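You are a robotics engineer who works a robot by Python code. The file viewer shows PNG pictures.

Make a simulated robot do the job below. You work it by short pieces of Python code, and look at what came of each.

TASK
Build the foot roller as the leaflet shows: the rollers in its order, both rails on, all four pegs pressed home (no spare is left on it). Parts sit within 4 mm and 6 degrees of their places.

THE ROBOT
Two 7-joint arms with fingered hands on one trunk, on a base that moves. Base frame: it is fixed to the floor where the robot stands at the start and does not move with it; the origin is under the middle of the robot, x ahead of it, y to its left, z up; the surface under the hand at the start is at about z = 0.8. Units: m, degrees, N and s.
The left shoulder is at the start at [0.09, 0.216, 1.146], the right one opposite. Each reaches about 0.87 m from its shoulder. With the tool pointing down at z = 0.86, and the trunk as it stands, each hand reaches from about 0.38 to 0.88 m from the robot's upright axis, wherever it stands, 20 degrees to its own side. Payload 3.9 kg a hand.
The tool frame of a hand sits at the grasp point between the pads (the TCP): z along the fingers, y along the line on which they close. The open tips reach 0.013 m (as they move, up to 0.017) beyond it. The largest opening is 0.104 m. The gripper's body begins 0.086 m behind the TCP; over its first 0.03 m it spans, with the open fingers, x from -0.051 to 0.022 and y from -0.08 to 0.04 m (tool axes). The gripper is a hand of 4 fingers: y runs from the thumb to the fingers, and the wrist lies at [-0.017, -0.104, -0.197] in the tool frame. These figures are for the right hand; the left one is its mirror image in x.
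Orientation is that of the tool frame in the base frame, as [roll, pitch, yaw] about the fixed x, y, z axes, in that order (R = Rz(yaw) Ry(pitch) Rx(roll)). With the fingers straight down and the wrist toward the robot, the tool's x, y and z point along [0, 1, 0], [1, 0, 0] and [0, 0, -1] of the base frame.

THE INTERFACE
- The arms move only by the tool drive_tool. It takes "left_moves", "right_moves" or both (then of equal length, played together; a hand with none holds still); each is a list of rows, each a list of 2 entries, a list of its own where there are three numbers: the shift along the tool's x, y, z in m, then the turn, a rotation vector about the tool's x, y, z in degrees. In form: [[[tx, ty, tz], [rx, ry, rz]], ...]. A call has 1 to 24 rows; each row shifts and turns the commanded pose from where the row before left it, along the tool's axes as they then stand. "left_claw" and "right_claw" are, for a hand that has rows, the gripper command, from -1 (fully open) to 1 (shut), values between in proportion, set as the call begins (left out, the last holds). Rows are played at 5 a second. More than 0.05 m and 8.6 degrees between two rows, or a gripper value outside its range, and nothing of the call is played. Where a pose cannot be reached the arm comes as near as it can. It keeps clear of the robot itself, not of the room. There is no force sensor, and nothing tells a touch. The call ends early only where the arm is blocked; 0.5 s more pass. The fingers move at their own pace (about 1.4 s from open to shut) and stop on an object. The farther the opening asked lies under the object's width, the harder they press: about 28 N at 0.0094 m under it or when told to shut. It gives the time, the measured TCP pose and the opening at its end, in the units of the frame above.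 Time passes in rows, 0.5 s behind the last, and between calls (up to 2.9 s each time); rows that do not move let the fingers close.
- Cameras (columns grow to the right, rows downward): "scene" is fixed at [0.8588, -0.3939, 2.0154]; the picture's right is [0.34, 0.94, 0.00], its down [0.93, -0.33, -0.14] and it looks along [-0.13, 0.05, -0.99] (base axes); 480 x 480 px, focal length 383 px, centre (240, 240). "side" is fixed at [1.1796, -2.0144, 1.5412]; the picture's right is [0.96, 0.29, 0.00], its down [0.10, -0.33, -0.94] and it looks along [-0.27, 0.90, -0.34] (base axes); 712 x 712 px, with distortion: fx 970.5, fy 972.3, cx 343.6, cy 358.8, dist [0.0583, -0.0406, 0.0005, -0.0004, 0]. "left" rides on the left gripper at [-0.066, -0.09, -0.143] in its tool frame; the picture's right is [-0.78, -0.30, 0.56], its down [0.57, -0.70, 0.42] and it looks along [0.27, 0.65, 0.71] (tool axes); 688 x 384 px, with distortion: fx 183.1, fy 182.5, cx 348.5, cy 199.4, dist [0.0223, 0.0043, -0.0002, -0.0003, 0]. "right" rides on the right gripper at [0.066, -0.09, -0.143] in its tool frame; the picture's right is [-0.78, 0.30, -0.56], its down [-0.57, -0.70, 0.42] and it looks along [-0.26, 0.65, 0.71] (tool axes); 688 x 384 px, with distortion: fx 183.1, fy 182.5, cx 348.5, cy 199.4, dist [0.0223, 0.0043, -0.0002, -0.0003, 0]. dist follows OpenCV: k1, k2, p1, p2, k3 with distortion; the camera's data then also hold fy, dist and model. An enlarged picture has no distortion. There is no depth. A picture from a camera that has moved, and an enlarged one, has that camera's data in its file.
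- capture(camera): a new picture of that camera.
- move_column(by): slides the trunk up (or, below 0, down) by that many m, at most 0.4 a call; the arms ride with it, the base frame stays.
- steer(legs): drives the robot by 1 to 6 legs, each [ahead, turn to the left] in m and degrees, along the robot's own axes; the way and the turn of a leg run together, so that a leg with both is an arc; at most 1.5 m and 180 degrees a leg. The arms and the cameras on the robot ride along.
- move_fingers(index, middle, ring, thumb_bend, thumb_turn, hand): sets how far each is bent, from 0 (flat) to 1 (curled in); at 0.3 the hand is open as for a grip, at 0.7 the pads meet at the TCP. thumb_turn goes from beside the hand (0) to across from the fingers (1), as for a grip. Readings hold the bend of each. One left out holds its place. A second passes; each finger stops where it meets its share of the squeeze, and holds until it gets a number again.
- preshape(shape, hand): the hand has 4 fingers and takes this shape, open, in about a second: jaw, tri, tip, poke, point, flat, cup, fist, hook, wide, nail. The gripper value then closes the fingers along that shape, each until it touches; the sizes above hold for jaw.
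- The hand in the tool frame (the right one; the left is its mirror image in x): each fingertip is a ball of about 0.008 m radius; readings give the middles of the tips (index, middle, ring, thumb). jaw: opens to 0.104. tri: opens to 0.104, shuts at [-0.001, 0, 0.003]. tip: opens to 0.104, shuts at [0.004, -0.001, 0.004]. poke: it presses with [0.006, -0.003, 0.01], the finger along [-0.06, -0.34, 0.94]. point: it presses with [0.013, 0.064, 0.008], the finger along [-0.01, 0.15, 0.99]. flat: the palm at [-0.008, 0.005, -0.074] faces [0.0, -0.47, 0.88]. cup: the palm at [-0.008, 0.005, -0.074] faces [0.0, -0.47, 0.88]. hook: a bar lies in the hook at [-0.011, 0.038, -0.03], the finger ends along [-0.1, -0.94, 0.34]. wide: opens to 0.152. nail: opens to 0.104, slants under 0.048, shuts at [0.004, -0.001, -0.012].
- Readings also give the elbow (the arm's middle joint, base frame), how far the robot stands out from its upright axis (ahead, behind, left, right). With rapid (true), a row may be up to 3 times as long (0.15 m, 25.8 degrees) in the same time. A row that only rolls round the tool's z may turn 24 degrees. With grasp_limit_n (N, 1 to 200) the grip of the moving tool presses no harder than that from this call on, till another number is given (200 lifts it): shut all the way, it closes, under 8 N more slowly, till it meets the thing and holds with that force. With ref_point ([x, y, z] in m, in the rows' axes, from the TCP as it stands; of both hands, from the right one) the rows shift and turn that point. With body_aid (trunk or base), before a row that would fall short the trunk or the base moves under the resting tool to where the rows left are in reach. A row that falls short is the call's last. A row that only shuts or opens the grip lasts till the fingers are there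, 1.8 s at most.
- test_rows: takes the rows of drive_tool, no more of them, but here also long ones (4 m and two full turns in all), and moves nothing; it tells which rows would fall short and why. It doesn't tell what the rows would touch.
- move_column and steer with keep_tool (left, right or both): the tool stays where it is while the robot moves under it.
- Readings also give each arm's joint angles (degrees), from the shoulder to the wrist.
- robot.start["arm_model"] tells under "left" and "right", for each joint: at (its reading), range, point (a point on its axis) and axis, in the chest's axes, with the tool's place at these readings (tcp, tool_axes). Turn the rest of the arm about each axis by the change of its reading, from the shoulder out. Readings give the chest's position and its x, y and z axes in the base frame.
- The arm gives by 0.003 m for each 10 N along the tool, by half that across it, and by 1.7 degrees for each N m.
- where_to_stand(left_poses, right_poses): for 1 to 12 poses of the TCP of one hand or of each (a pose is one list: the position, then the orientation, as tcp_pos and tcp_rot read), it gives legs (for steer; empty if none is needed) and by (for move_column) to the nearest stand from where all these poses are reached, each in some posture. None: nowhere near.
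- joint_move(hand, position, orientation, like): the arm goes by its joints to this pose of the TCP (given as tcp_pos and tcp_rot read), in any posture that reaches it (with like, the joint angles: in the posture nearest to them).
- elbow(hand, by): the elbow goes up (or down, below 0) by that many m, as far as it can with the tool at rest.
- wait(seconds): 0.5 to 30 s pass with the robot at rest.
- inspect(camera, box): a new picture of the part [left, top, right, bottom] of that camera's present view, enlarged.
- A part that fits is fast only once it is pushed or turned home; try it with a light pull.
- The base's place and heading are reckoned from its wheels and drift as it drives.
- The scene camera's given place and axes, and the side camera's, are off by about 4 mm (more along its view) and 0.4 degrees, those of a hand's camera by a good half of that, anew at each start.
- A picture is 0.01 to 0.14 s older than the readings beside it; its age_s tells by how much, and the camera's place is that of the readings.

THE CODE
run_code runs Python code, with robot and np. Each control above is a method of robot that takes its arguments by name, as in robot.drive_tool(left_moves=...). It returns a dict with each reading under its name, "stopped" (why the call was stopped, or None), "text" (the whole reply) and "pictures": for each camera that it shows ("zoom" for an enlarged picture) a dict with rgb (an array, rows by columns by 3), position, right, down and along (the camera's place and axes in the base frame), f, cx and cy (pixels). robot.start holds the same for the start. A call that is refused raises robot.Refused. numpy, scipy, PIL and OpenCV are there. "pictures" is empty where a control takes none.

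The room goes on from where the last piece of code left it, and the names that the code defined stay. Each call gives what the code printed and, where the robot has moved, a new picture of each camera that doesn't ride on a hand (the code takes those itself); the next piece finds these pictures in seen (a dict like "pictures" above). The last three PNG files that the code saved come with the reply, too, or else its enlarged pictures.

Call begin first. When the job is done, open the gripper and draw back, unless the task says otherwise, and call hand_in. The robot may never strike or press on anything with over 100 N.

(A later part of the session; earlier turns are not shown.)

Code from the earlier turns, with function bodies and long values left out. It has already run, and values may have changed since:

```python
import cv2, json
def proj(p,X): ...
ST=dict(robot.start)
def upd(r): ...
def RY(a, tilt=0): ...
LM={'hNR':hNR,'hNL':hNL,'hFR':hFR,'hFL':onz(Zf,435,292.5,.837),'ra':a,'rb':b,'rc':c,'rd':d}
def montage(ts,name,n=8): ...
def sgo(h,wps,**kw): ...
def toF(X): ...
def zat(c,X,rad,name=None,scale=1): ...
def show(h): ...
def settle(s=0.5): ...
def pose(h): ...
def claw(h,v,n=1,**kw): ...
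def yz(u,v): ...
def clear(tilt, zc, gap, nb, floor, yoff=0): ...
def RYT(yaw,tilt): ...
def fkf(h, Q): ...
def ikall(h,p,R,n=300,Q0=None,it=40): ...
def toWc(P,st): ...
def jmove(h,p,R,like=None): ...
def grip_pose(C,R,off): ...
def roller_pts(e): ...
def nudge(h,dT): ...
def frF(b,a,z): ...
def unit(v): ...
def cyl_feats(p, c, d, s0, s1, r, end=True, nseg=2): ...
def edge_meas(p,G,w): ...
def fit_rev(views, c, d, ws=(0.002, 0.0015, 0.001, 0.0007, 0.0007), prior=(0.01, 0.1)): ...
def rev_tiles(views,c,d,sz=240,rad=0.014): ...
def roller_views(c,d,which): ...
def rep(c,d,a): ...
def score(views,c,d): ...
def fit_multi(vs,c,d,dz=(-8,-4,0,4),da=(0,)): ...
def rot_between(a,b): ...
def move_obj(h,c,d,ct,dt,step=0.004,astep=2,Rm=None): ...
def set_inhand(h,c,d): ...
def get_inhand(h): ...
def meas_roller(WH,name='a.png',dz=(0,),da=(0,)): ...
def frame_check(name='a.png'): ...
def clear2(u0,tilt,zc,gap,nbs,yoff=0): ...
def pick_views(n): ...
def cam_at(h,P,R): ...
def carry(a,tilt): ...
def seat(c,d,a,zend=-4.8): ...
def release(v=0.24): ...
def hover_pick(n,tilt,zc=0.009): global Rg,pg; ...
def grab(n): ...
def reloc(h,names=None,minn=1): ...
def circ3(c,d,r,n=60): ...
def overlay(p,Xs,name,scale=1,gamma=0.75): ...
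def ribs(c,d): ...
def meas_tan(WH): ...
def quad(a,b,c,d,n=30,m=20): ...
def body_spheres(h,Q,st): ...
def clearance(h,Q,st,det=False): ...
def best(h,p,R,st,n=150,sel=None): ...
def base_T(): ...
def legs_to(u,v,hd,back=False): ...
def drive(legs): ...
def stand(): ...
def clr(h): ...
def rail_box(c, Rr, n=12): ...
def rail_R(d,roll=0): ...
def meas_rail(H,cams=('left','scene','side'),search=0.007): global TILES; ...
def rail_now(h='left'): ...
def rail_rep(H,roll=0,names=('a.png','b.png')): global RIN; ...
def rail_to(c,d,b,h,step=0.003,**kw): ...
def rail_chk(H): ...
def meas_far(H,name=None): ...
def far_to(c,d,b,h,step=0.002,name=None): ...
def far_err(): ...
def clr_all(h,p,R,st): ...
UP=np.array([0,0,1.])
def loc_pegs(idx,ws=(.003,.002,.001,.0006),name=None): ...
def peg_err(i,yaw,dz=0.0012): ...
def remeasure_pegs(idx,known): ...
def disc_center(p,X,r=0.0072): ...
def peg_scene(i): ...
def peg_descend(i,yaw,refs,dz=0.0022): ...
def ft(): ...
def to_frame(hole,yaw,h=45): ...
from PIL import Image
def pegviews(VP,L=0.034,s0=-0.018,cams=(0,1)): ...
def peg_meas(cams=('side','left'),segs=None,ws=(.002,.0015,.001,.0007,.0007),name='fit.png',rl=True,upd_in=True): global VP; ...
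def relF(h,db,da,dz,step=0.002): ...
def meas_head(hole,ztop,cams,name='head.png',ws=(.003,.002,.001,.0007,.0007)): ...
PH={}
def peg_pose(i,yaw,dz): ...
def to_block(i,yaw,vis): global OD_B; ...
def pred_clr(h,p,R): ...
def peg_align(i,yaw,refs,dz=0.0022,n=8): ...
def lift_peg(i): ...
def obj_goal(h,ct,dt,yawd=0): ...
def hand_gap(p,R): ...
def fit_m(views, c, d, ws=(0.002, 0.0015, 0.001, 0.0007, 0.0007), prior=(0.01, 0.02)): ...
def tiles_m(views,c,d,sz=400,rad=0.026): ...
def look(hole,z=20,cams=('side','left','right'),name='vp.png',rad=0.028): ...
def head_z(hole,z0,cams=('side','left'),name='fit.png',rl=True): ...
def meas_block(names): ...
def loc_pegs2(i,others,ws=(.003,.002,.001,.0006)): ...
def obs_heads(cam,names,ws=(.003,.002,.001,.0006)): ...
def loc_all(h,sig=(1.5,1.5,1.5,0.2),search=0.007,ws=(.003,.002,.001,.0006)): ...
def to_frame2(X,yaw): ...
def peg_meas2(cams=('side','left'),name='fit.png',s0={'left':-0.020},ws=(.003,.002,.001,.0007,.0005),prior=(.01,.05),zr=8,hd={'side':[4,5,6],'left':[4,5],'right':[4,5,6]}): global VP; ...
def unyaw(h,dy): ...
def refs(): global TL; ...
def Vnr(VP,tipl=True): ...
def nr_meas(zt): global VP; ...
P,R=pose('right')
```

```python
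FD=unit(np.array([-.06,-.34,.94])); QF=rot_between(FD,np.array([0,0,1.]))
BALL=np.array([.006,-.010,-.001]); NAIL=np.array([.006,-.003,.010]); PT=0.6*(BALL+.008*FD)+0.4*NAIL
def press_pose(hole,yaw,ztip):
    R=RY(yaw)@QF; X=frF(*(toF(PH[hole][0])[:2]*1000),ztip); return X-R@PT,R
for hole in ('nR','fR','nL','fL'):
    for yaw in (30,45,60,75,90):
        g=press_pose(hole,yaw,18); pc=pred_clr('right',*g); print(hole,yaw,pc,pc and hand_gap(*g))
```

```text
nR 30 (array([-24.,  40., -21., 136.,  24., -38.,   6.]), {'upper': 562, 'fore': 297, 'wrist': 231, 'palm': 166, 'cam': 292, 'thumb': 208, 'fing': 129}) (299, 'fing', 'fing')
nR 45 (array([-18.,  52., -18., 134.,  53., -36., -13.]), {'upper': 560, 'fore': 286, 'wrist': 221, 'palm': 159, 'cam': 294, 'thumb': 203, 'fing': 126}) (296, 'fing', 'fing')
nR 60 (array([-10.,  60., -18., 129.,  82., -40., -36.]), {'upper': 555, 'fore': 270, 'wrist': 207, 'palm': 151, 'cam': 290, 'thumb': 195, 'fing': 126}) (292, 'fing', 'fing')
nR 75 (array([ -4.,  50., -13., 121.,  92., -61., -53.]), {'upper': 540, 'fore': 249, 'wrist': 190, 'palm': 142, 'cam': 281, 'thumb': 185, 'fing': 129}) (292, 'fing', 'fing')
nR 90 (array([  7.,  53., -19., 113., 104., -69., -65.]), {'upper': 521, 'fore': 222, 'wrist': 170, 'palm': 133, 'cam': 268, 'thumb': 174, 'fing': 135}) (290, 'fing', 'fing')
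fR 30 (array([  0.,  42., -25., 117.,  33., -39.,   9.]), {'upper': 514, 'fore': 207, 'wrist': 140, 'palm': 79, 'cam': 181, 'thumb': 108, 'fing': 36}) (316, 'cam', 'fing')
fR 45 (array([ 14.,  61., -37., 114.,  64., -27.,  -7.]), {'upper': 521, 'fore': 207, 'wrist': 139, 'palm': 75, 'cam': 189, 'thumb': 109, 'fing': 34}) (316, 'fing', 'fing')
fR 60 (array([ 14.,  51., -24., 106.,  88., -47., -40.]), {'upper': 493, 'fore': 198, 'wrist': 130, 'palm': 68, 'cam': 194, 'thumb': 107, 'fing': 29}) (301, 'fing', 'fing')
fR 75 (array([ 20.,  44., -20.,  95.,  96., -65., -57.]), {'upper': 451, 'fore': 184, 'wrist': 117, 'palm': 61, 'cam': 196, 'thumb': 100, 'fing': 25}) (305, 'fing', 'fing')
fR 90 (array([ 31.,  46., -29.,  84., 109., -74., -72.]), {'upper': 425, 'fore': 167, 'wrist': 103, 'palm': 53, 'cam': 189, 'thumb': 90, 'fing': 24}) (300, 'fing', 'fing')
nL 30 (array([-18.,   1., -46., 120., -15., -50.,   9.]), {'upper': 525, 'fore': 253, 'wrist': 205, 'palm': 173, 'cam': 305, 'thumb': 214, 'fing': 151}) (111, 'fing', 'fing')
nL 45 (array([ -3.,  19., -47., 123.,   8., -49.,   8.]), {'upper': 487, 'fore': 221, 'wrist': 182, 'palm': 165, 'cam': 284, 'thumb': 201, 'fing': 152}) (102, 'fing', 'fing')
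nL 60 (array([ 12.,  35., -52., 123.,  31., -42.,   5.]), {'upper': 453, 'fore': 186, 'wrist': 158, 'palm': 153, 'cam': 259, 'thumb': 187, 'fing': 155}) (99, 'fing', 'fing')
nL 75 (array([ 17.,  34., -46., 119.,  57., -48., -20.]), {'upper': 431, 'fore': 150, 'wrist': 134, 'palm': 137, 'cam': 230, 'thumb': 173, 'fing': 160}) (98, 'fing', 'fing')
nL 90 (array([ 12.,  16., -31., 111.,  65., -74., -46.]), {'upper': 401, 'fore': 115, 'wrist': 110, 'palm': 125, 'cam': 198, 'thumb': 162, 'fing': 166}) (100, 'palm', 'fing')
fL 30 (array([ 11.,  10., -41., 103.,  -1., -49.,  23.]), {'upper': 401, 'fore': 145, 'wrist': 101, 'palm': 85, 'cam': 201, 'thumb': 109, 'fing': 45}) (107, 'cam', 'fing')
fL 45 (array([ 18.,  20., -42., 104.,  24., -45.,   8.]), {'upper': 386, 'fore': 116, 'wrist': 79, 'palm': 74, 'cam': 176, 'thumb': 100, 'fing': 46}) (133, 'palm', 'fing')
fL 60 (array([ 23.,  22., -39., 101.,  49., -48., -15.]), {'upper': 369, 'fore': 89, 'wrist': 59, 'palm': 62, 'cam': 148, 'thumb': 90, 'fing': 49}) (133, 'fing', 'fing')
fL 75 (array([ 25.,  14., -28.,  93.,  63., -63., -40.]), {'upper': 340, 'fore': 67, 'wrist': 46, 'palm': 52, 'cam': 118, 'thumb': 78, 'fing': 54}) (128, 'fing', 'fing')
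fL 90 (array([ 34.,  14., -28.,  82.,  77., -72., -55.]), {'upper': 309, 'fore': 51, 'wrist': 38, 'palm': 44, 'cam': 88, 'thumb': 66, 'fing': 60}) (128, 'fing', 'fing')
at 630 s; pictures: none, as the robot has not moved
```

```python
VISP=['PfL','PnL','PnR','PfR']
def look2(hole,z,cams=('side','left','right'),name='vp.png',rad=0.028):
    X=frF(*(toF(PH[hole][0])[:2]*1000),z); ims=[]; P,R=pose('right'); tip=P+R@np.array(ST['right_fingertips'][0])
    for k in cams:
        q=zat(k,X,rad)
        if q is None: continue
        a=np.asarray(q['rgb']).astype(np.uint8); uv=proj(q,X)[0]; rp=rad*q['f']/((X-q['position'])@q['along']); s=250/rp
        t=cv2.warpAffine(a,np.array([[s,0,250-s*(uv[0]-.5)-.5],[0,s,250-s*(uv[1]-.5)-.5]]),(500,500),flags=cv2.INTER_CUBIC)
        t=np.ascontiguousarray((255*(t/255.)**0.7).astype(np.uint8))
        ax=np.array([frF(*(toF(PH[hole][0])[:2]*1000),zz) for zz in range(22,50,2)])
        for pt in (proj(q,ax)-uv)*s+250-.5: cv2.circle(t,(int(pt[0]*16),int(pt[1]*16)),16,(0,255,0),-1,cv2.LINE_AA,4)
        for pt in (proj(q,np.array([tip]))-uv)*s+250-.5: cv2.circle(t,(int(pt[0]*16),int(pt[1]*16)),40,(255,0,255),-1,cv2.LINE_AA,4)
        ims.append(t)
    Image.fromarray(np.hstack(ims)).save(name); print('ball F',(toF(tip)*1000).round(1),'PT F',(toF(P+R@PT)*1000).round(1),'tool',(np.array(ST['right_fingertips'][0])*1000).round(1))
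sgo('right',[(*press_pose('fR',35,100),0.02),(*press_pose('fR',35,55),0.015)],quiet=True); settle(); loc_all('right'); loc_all('left'); clr('right')
sgo('right',[(*press_pose('fR',35,35),0.006)],quiet=True); settle(); VISP=['PfL','PnL','PnR']; loc_all('right'); loc_all('left'); clr('right')
look2('fR',32)
```

```text
right ['PfL', 'PnL', 'PnR'] shift [-0.28 -0.1  -0.05] yaw -0.1 res [-0.35 -0.03  0.16 -0.07  0.01  0.11]
left ['PfL', 'PnL', 'PnR', 'PfR'] shift [-0.21  0.08  0.12] yaw -0.01 res [-0.02  0.23 -0.05 -0.35  0.08  0.05 -0.04  0.  ]
  clearance {'upper': 515, 'fore': 227, 'wrist': 159, 'palm': 100, 'cam': 201, 'thumb': 116, 'fing': 50}
right ['PfL', 'PnL'] shift [-0.22  0.54  0.85] yaw -0.06 res [-0.01  0.04  0.01 -0.04]
left ['PfL', 'PnL', 'PnR'] shift [ 0.06 -0.02 -0.01] yaw -0.01 res [-0.03  0.27 -0.04 -0.32  0.05  0.03]
  clearance {'upper': 514, 'fore': 216, 'wrist': 148, 'palm': 87, 'cam': 191, 'thumb': 110, 'fing': 39}
ball F [  56.5 -110.    42.6] PT F [  59.8 -107.5   34.7] tool [  6.1 -10.   -0.9]
at 634 s; pictures: scene, side, vp.png
```

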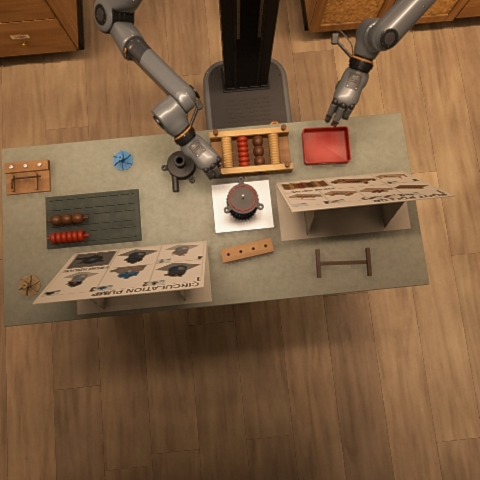

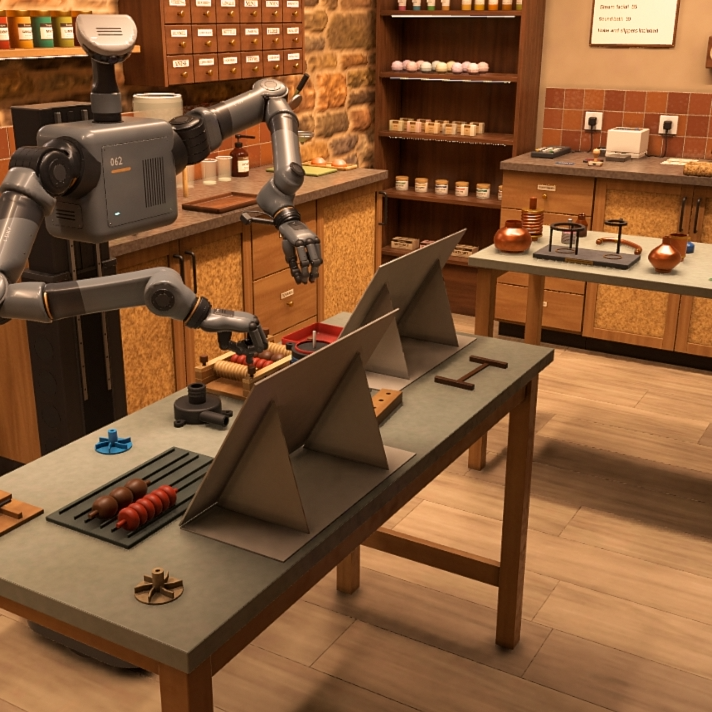

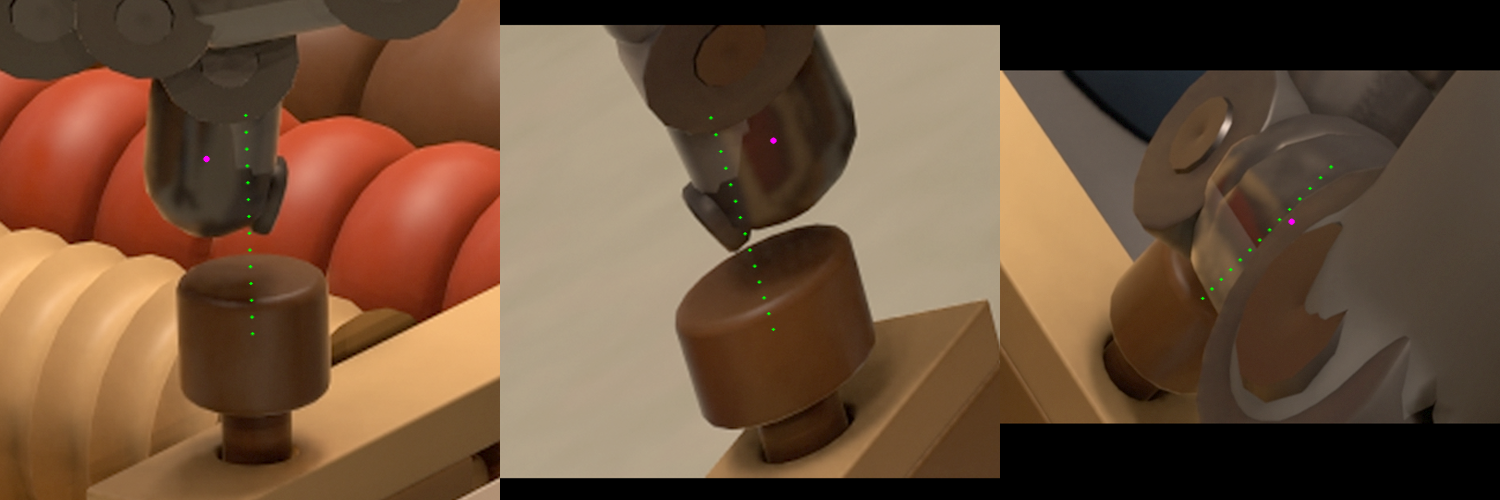

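```python
def headz_side(hole,z0,cams=('side','left')):
    b,a=toF(PH[hole][0])[:2]*1000; c0=frF(b,a,z0); ps=[zat(k,c0-[0,0,.007],0.025) for k in cams]
    V=[(p,[((-0.0125,-0.002,.0085,False),[0,1,2,3]),((-0.001,-0.0137,.0085,True),[4,5,6])]) for p in ps]
    c,d=fit_m(V,c0,UP,ws=(.003,.002,.001,.0006),prior=(.01,.005)); montage(tiles_m(V,c,d,400),'hz.png',len(V)); return toF(c)*1000
relF('right',1.0,-0.3,-13,step=0.0015); show('right'); look2('fR',24,cams=('side','left'))
```

```text
right t 637.0 T [ 0.5509 -0.1898  0.8808] rpy [159.7  -3.6 125.7] gap 0.0 q [2.4, 43.7, -23.1, 117.0, 44.4, -39.6, 0.3] elT [ 0.11 -0.44  1.01] 
ball F [  60.6 -108.3   36.7] PT F [  59.8 -108.4   29.2] tool [ 5.8 -5.5  1.2]
at 637 s; pictures: scene, side, vp.png
```

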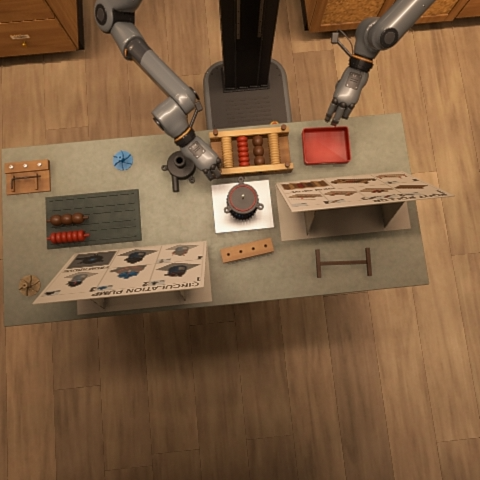

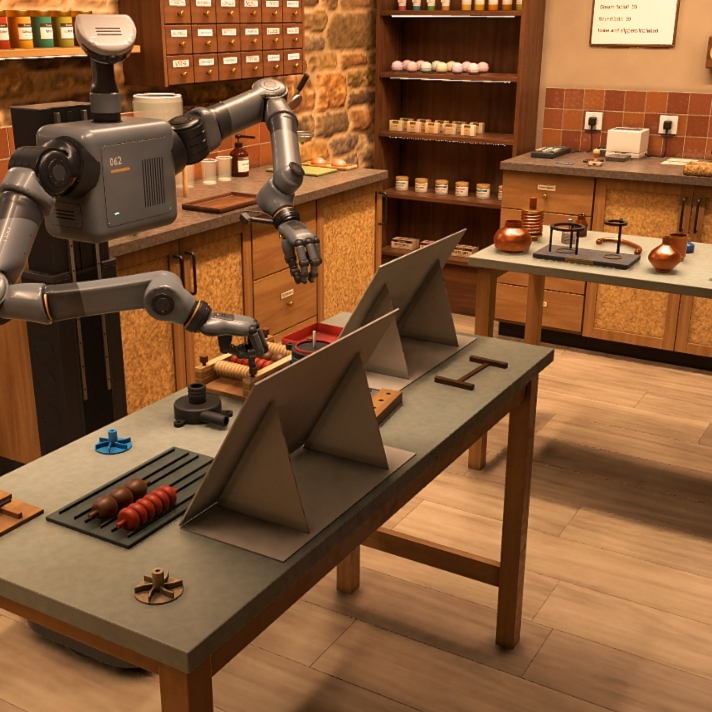

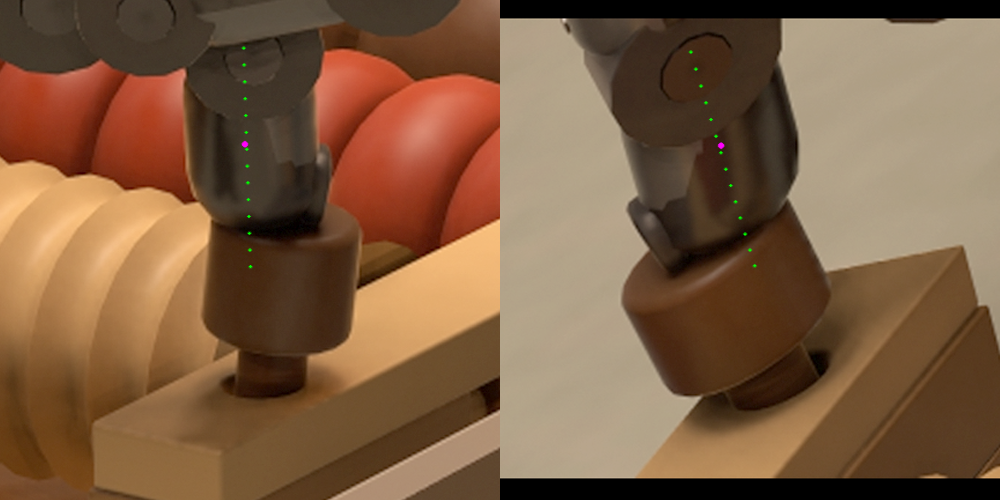

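```python
relF('right',0,0,14,step=0.002); print((np.array(ST['right_fingertips'][0])*1000).round(1))
relF('right',0,0,45,step=0.015); loc_all('left'); loc_all('right')
c,d=meas_head('fR',28.8,('side','left','right'))
upd(robot.preshape(shape='tri',hand='right')); claw('right',1,grasp_limit_n=200); settle(); ft(); show('right')
P,R=pose('right'); p=zat('side',P+[0,0,.01],0.04,'poke.png'); p=zat('left',P+[0,0,.01],0.04,'poke2.png')
```

```text
[ 6.5 -0.4  2.9]
left ['PfL', 'PnL', 'PnR'] shift [ 0.02 -0.65 -0.78] yaw -0.07 res [-0.17  0.12  0.04 -0.57  0.08  0.13]
right ['PfL', 'PnL'] shift [ 0.94 -0.82 -0.63] yaw -0.06 res [ 0.    0.04  0.   -0.02]
fR head top [  60.37 -107.89   28.37] tilt [-0.74  0.16] err 0.158
right claw 1 gap 0.0001 tips [[6.2, 3.8, 3.6], [-11.1, 2.4, 2.8], [-29.8, -7.1, -54.3], [0.3, -5.3, 1.6]] [0.7, 0.72, 0.96, 0.7, 1.0] 
tips [[6.2, 3.8, 3.6], [-10.9, 0.3, 2.0], [-1.3, -2.6, 1.2]] 0.0001
right t 646.6 T [ 0.5539 -0.1904  0.9316] rpy [160.1  -3.7 125.6] gap 0.0001 q [4.0, 45.3, -19.3, 122.7, 45.7, -46.4, 3.9] elT [ 0.12 -0.45  1.02]
at 647 s; pictures: scene, side, head.png, poke.png, poke2.png
```

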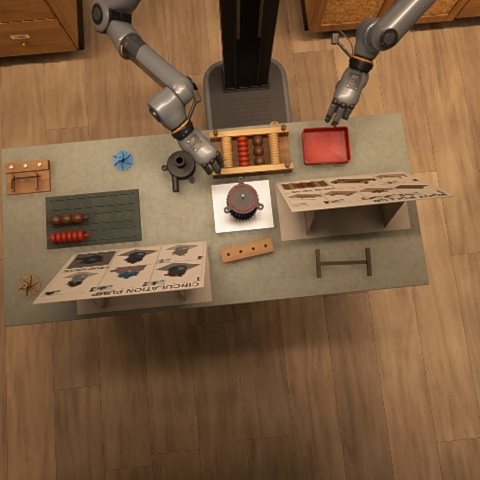

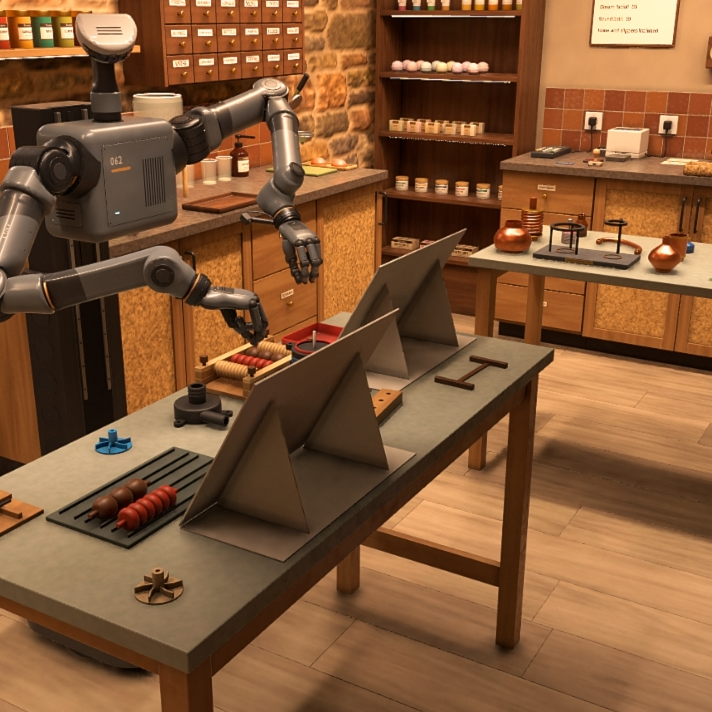

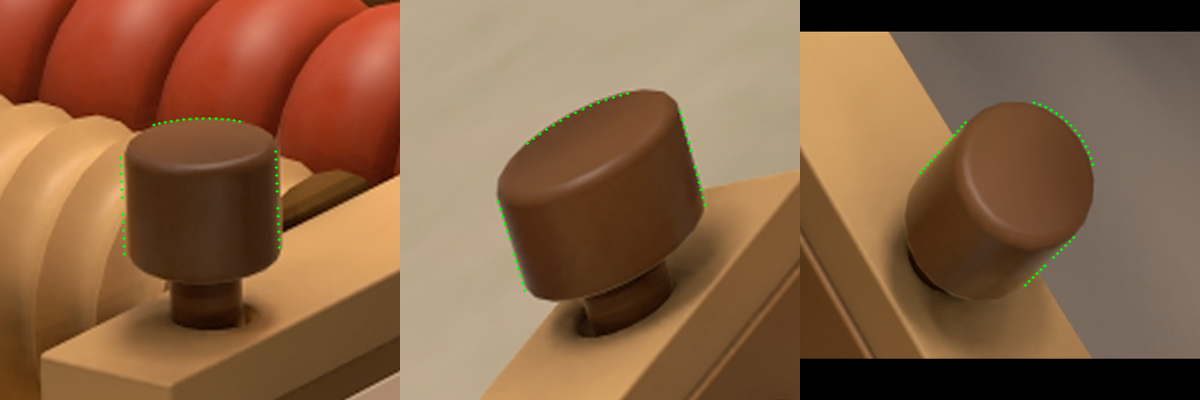

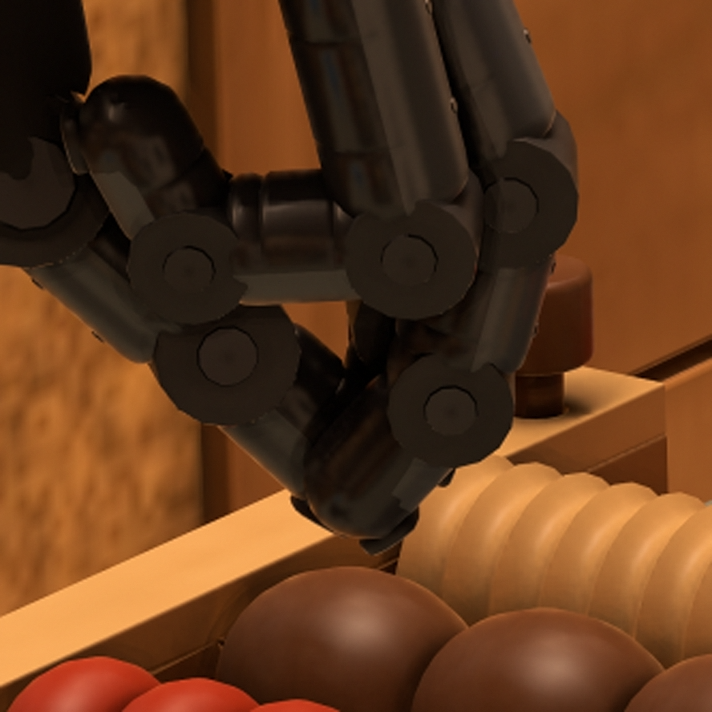

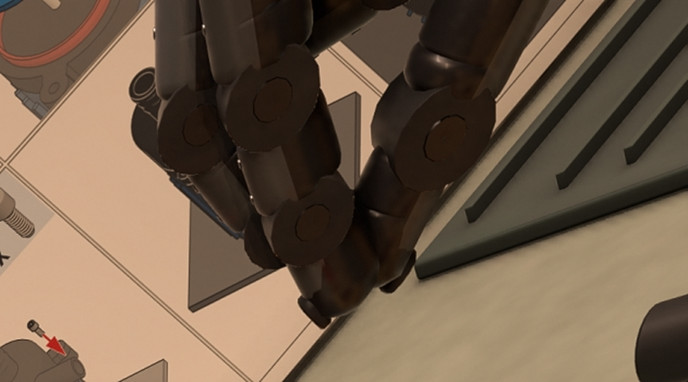

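```python
tp=lambda: print((np.array(ST['right_fingertips'])*1000).round(1).tolist(),ST['right_bend'])
relF('right',0,0,25,step=0.015)
claw('right',0.3)
upd(robot.preshape(shape='poke',hand='right')); settle(); tp()
upd(robot.move_fingers(index=0.5,hand='right')); settle(); tp()
upd(robot.preshape(shape='poke',hand='right')); settle(); tp()
P,R=pose('right'); p=zat('side',P+[0,0,.03],0.07,'poke.png')
```

```text
right claw 0.3 gap 0.0357 tips [[8.9, 25.9, 4.2], [-10.9, 25.9, 3.8], [-29.8, -7.1, -53.7], [0.2, -27.5, 3.3]] [0.56, 0.56, 0.95, 0.56, 1.0] 
[[5.8, -10.7, -0.6], [-11.2, -2.5, -44.6], [-29.7, -7.1, -54.0], [18.1, -0.5, -34.0]] [0.74, 0.93, 0.95, 1.0, 0.84]
[[5.8, -9.8, -2.2], [-11.2, -2.5, -44.6], [-29.7, -7.1, -54.0], [18.1, -0.5, -34.0]] [0.75, 0.93, 0.95, 1.0, 0.85]
[[5.3, -13.0, -3.1], [-11.2, -2.5, -44.6], [-29.7, -7.1, -54.0], [18.3, -0.8, -34.0]] [0.75, 0.93, 0.95, 1.0, 0.85]
at 654 s; pictures: scene, side, poke.png
```

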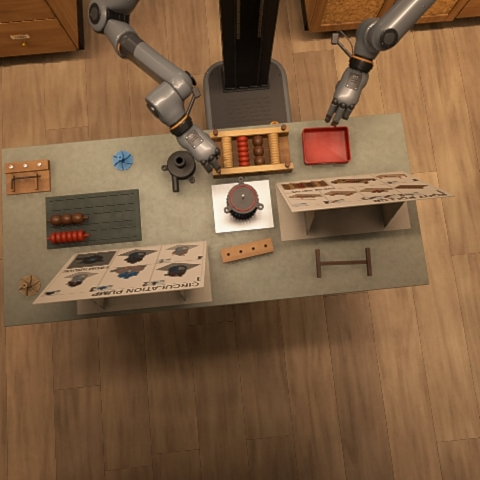

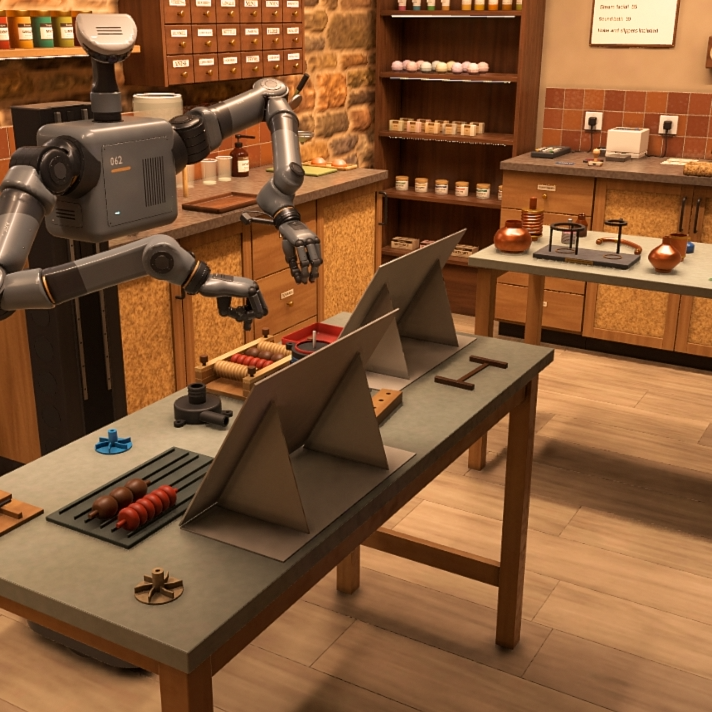

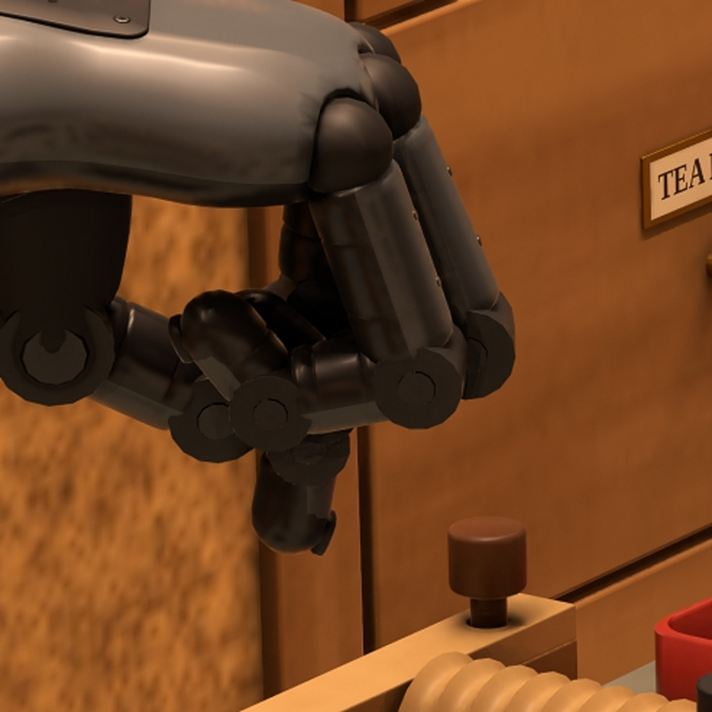

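```python
upd(robot.move_fingers(thumb_bend=0.8,thumb_turn=0.45,hand='right')); settle(); tp()
upd(robot.move_fingers(index=0.6,hand='right')); settle(); tp()
upd(robot.move_fingers(index=0.7,hand='right')); settle(); tp()
P,R=pose('right'); p=zat('side',P+[0,0,.03],0.07,'poke.png'); p=zat('left',P+[0,0,.03],0.07,'poke2.png')
```

```text
[[5.9, -5.1, 0.4], [-11.2, -2.5, -44.6], [-29.7, -7.1, -54.0], [53.4, 13.8, -22.7]] [0.73, 0.93, 0.95, 0.83, 0.46]
[[8.3, 19.3, 4.8], [-11.2, -2.5, -44.6], [-29.7, -7.1, -54.0], [55.0, 13.6, -21.5]] [0.6, 0.93, 0.95, 0.86, 0.46]
[[7.5, 7.3, 4.1], [-11.2, -2.5, -44.6], [-29.7, -7.1, -54.0], [54.2, 13.5, -21.1]] [0.69, 0.93, 0.95, 0.84, 0.46]
at 659 s; pictures: scene, side, poke.png, poke2.png
```

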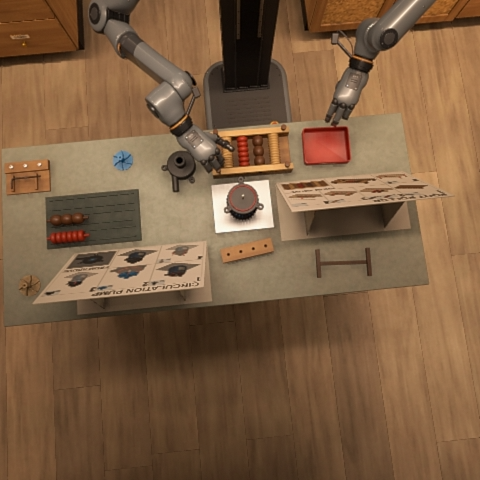

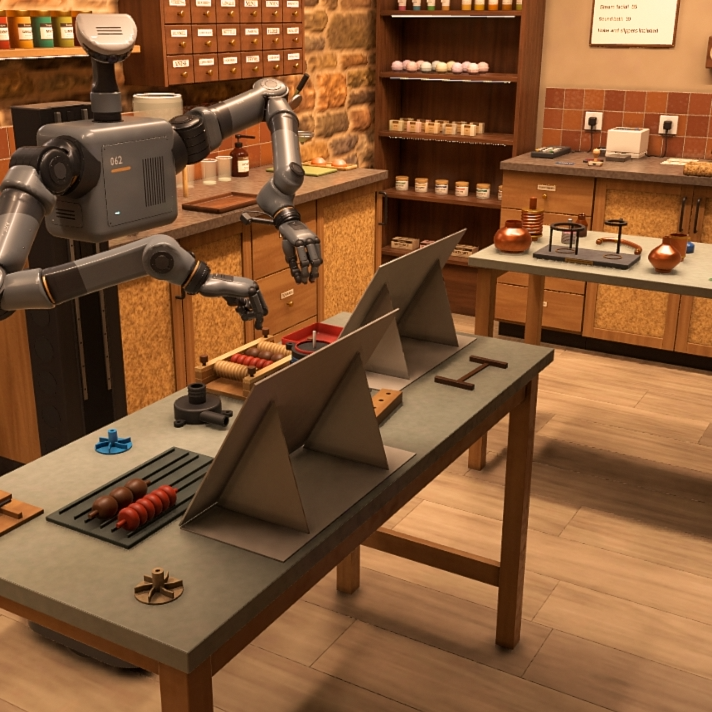

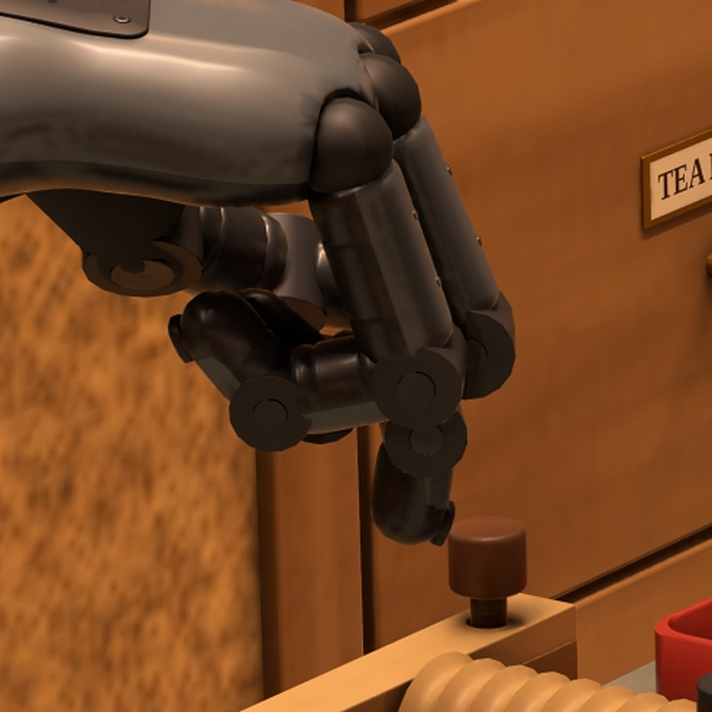

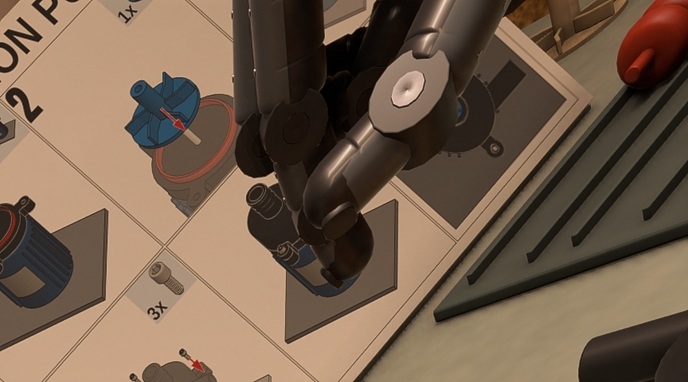

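```python
upd(robot.move_fingers(index=0.73,hand='right')); settle(); tp()
BALL=np.array(ST['right_fingertips'][0]); print(BALL)
PT=BALL+.008*FD+0.0022*unit(np.cross(FD,[1,0,0]))*np.sign(np.cross(FD,[1,0,0])[1]); print(PT)
VISP=['PfL','PnL','PnR']
sgo('right',[(*press_pose('fR',35,55),0.015)],quiet=True); settle(); loc_all('right')
sgo('right',[(*press_pose('fR',35,34),0.006)],quiet=True); settle(); loc_all('right'); loc_all('left'); clr('right')
look2('fR',32)
```

```text
[[7.5, 0.5, 0.1], [-11.2, -2.5, -44.6], [-29.7, -7.1, -54.0], [55.0, 12.7, -21.2]] [0.73, 0.93, 0.95, 0.87, 0.46]
[0.0075 0.0005 0.0001]
[ 0.007  -0.0001  0.0084]
right ['PfL', 'PnL', 'PnR'] shift [-1.86 -0.45 -1.14] yaw 0.08 res [-0.26  0.01  0.11 -0.07  0.02  0.09]
right ['PfL', 'PnL', 'PnR'] shift [0.47 0.97 1.03] yaw 0.03 res [-0.19  0.17  0.09 -0.17  0.03  0.04]
left ['PfL', 'PnL', 'PnR'] shift [ 0.1  -0.11 -0.01] yaw -0.01 res [-0.22  0.13  0.05 -0.57  0.08  0.12]
  clearance {'upper': 519, 'fore': 221, 'wrist': 153, 'palm': 92, 'cam': 196, 'thumb': 117, 'fing': 46}
ball F [  59.1 -109.    44.2] PT F [  60.9 -107.8   36.3] tool [7.5 0.5 0.1]
at 664 s; pictures: scene, side, vp.png
```

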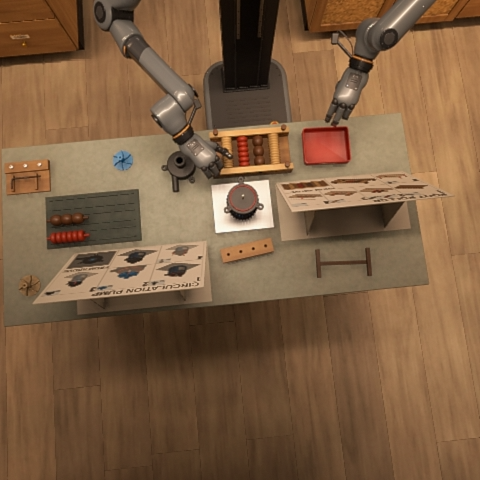

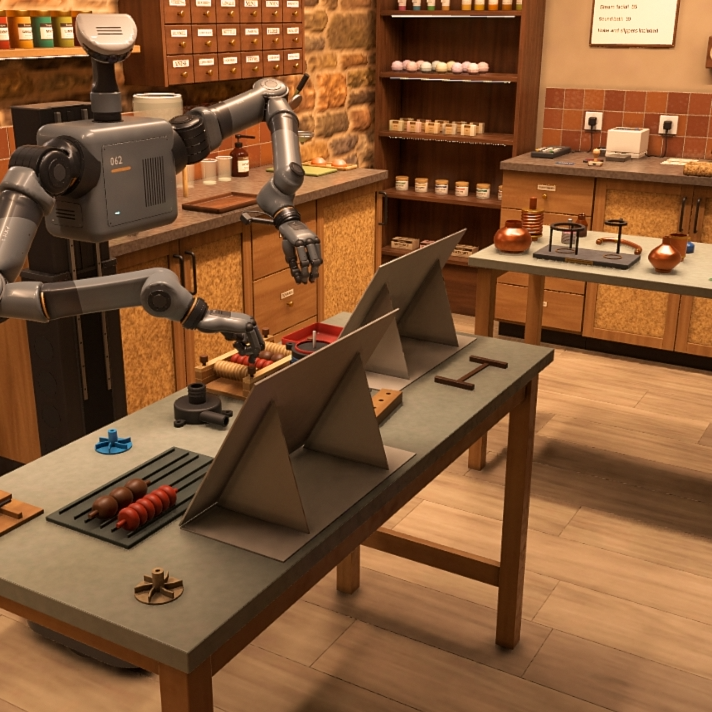

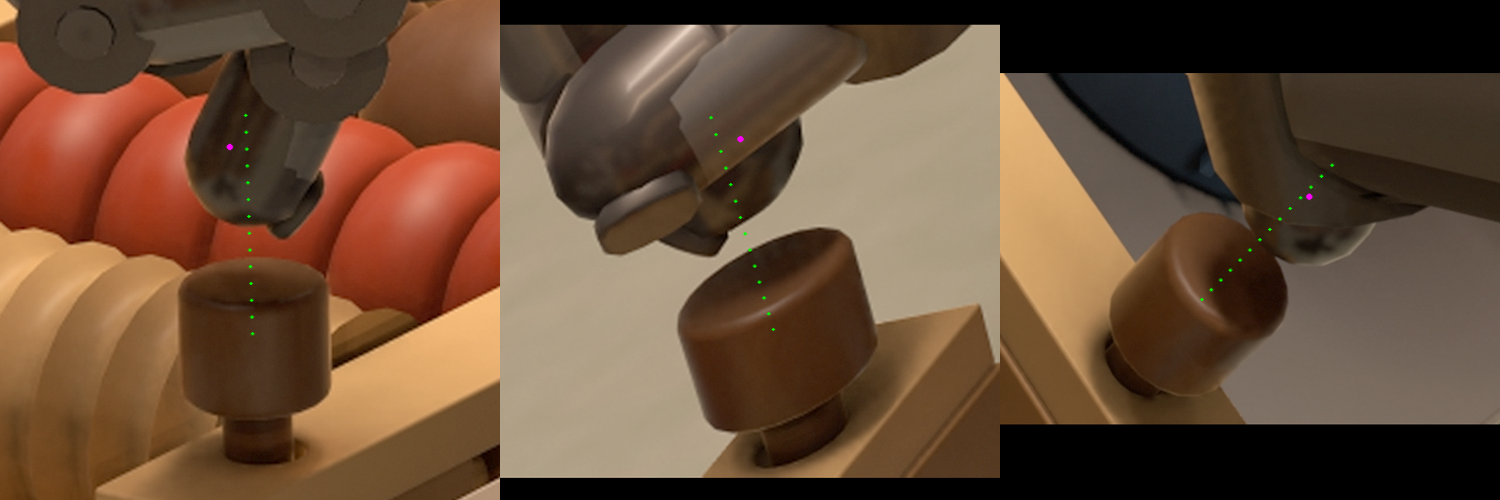

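```python
relF('right',0,0,40,step=0.015)
upd(robot.preshape(shape='poke',hand='right')); tp(); settle(); tp(); settle(1); tp()
P,R=pose('right'); p=zat('side',P+[0,0,.03],0.07,'poke.png')
```

```text
[[5.7, -11.1, -1.9], [-11.2, -2.5, -44.6], [-29.7, -7.1, -54.0], [17.1, -3.2, -31.8]] [0.74, 0.93, 0.95, 1.0, 0.86]
[[5.7, -11.1, -1.9], [-11.2, -2.5, -44.6], [-29.7, -7.1, -54.0], [17.4, -2.9, -32.3]] [0.74, 0.93, 0.95, 1.0, 0.85]
[[5.7, -11.1, -1.9], [-11.2, -2.5, -44.6], [-29.7, -7.1, -54.0], [17.4, -2.9, -32.3]] [0.74, 0.93, 0.95, 1.0, 0.86]
at 668 s; pictures: scene, side, poke.png
```

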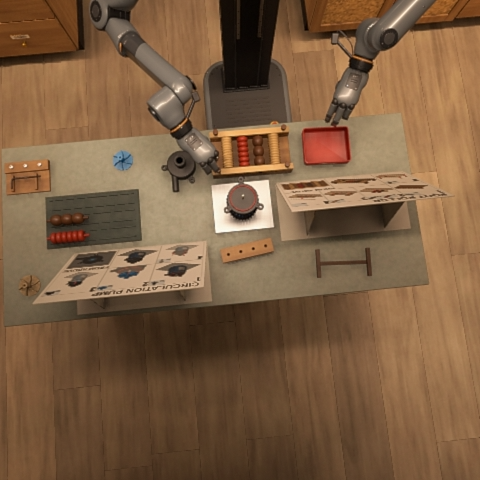

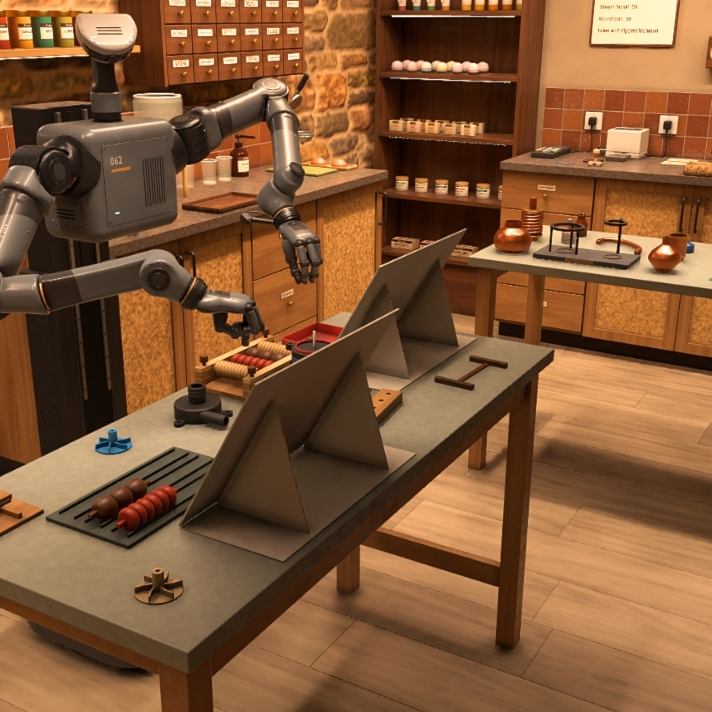

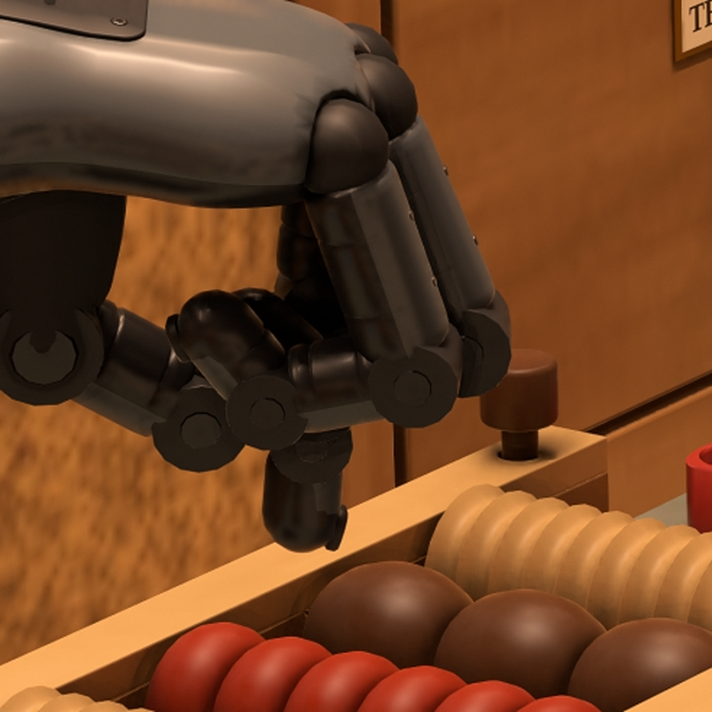

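```python
upd(robot.move_fingers(thumb_bend=0.95,thumb_turn=0.55,hand='right')); tp(); settle(1); tp()
P,R=pose('right'); p=zat('side',P+[0,0,.03],0.07,'poke.png'); p=zat('left',P+[0,0,.03],0.07,'poke2.png')
```

```text
[[7.3, -0.7, 3.3], [-11.2, -2.5, -44.6], [-29.7, -7.1, -54.0], [32.0, 31.4, -33.8]] [0.71, 0.93, 0.95, 0.99, 0.57]
[[7.3, -0.7, 3.3], [-11.2, -2.5, -44.6], [-29.7, -7.1, -54.0], [33.2, 31.3, -30.8]] [0.71, 0.93, 0.95, 0.99, 0.57]
at 670 s; pictures: scene, side, poke.png, poke2.png
```

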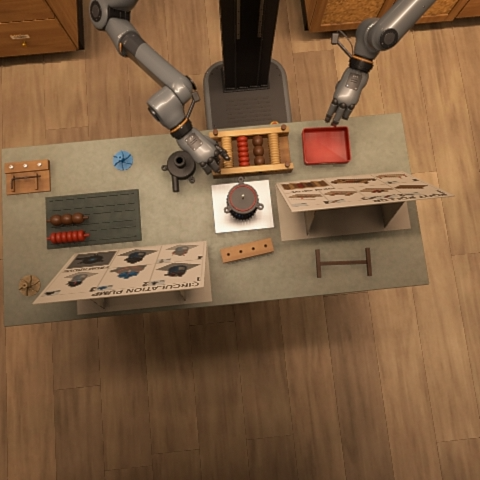

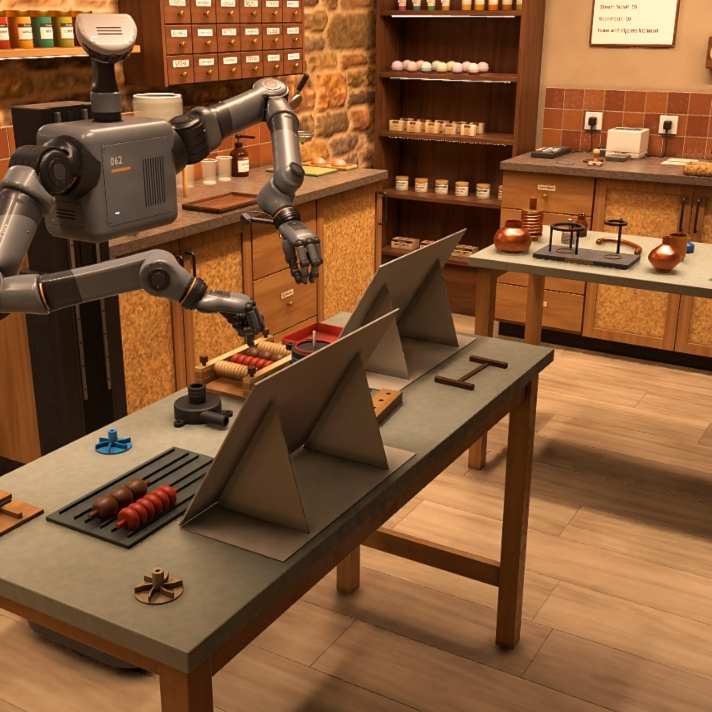

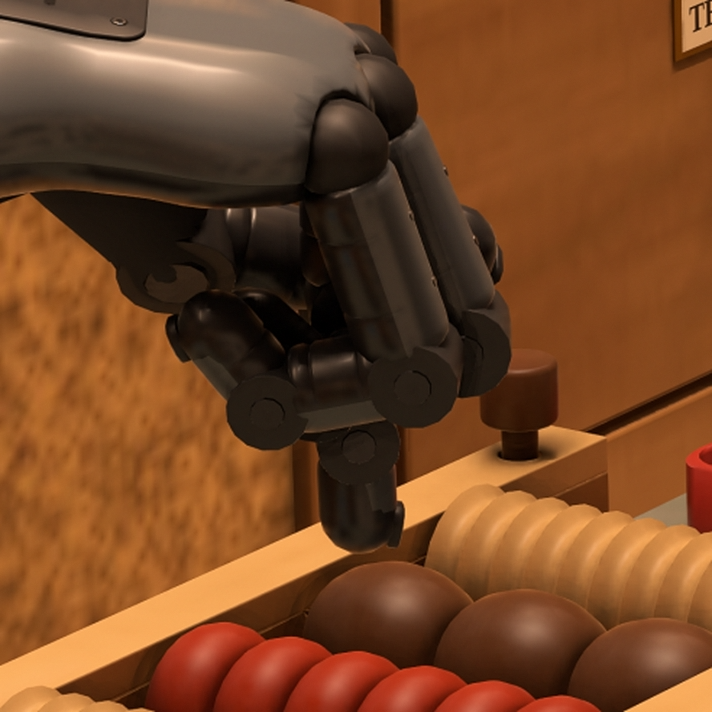

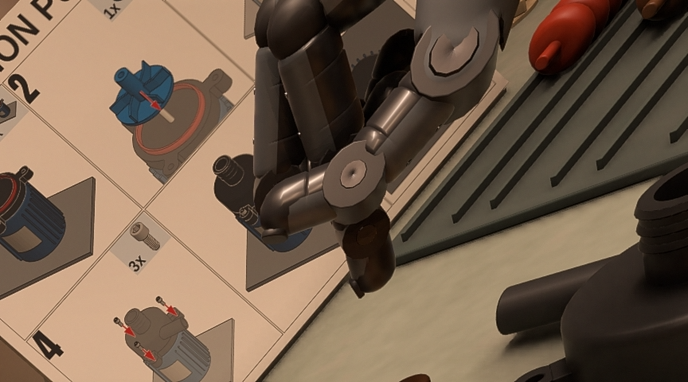

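```python
BALL=np.array([.0068,-.0005,.0028]); PERP=unit(np.array([0,.94,.34])); PT=BALL+.008*FD+0.001*PERP
sgo('right',[(*press_pose('fR',35,33),0.008)],quiet=True); settle(); loc_all('right'); loc_all('left'); clr('right')
look2('fR',32)
```

```text
right ['PfL', 'PnL', 'PnR'] shift [ 0.86 -0.18 -0.01] yaw -0.05 res [-0.25  0.37  0.11 -0.27  0.04  0.05]
left ['PfL', 'PnL', 'PnR'] shift [-0.04  0.03 -0.03] yaw -0.0 res [-0.21  0.15  0.05 -0.56  0.07  0.11]
  clearance {'upper': 519, 'fore': 221, 'wrist': 154, 'palm': 92, 'cam': 197, 'thumb': 118, 'fing': 46}
ball F [  58.8 -107.2   41.2] PT F [  59.9 -107.    33.7] tool [ 7.3 -0.7  3.3]
at 672 s; pictures: scene, side, vp.png
```

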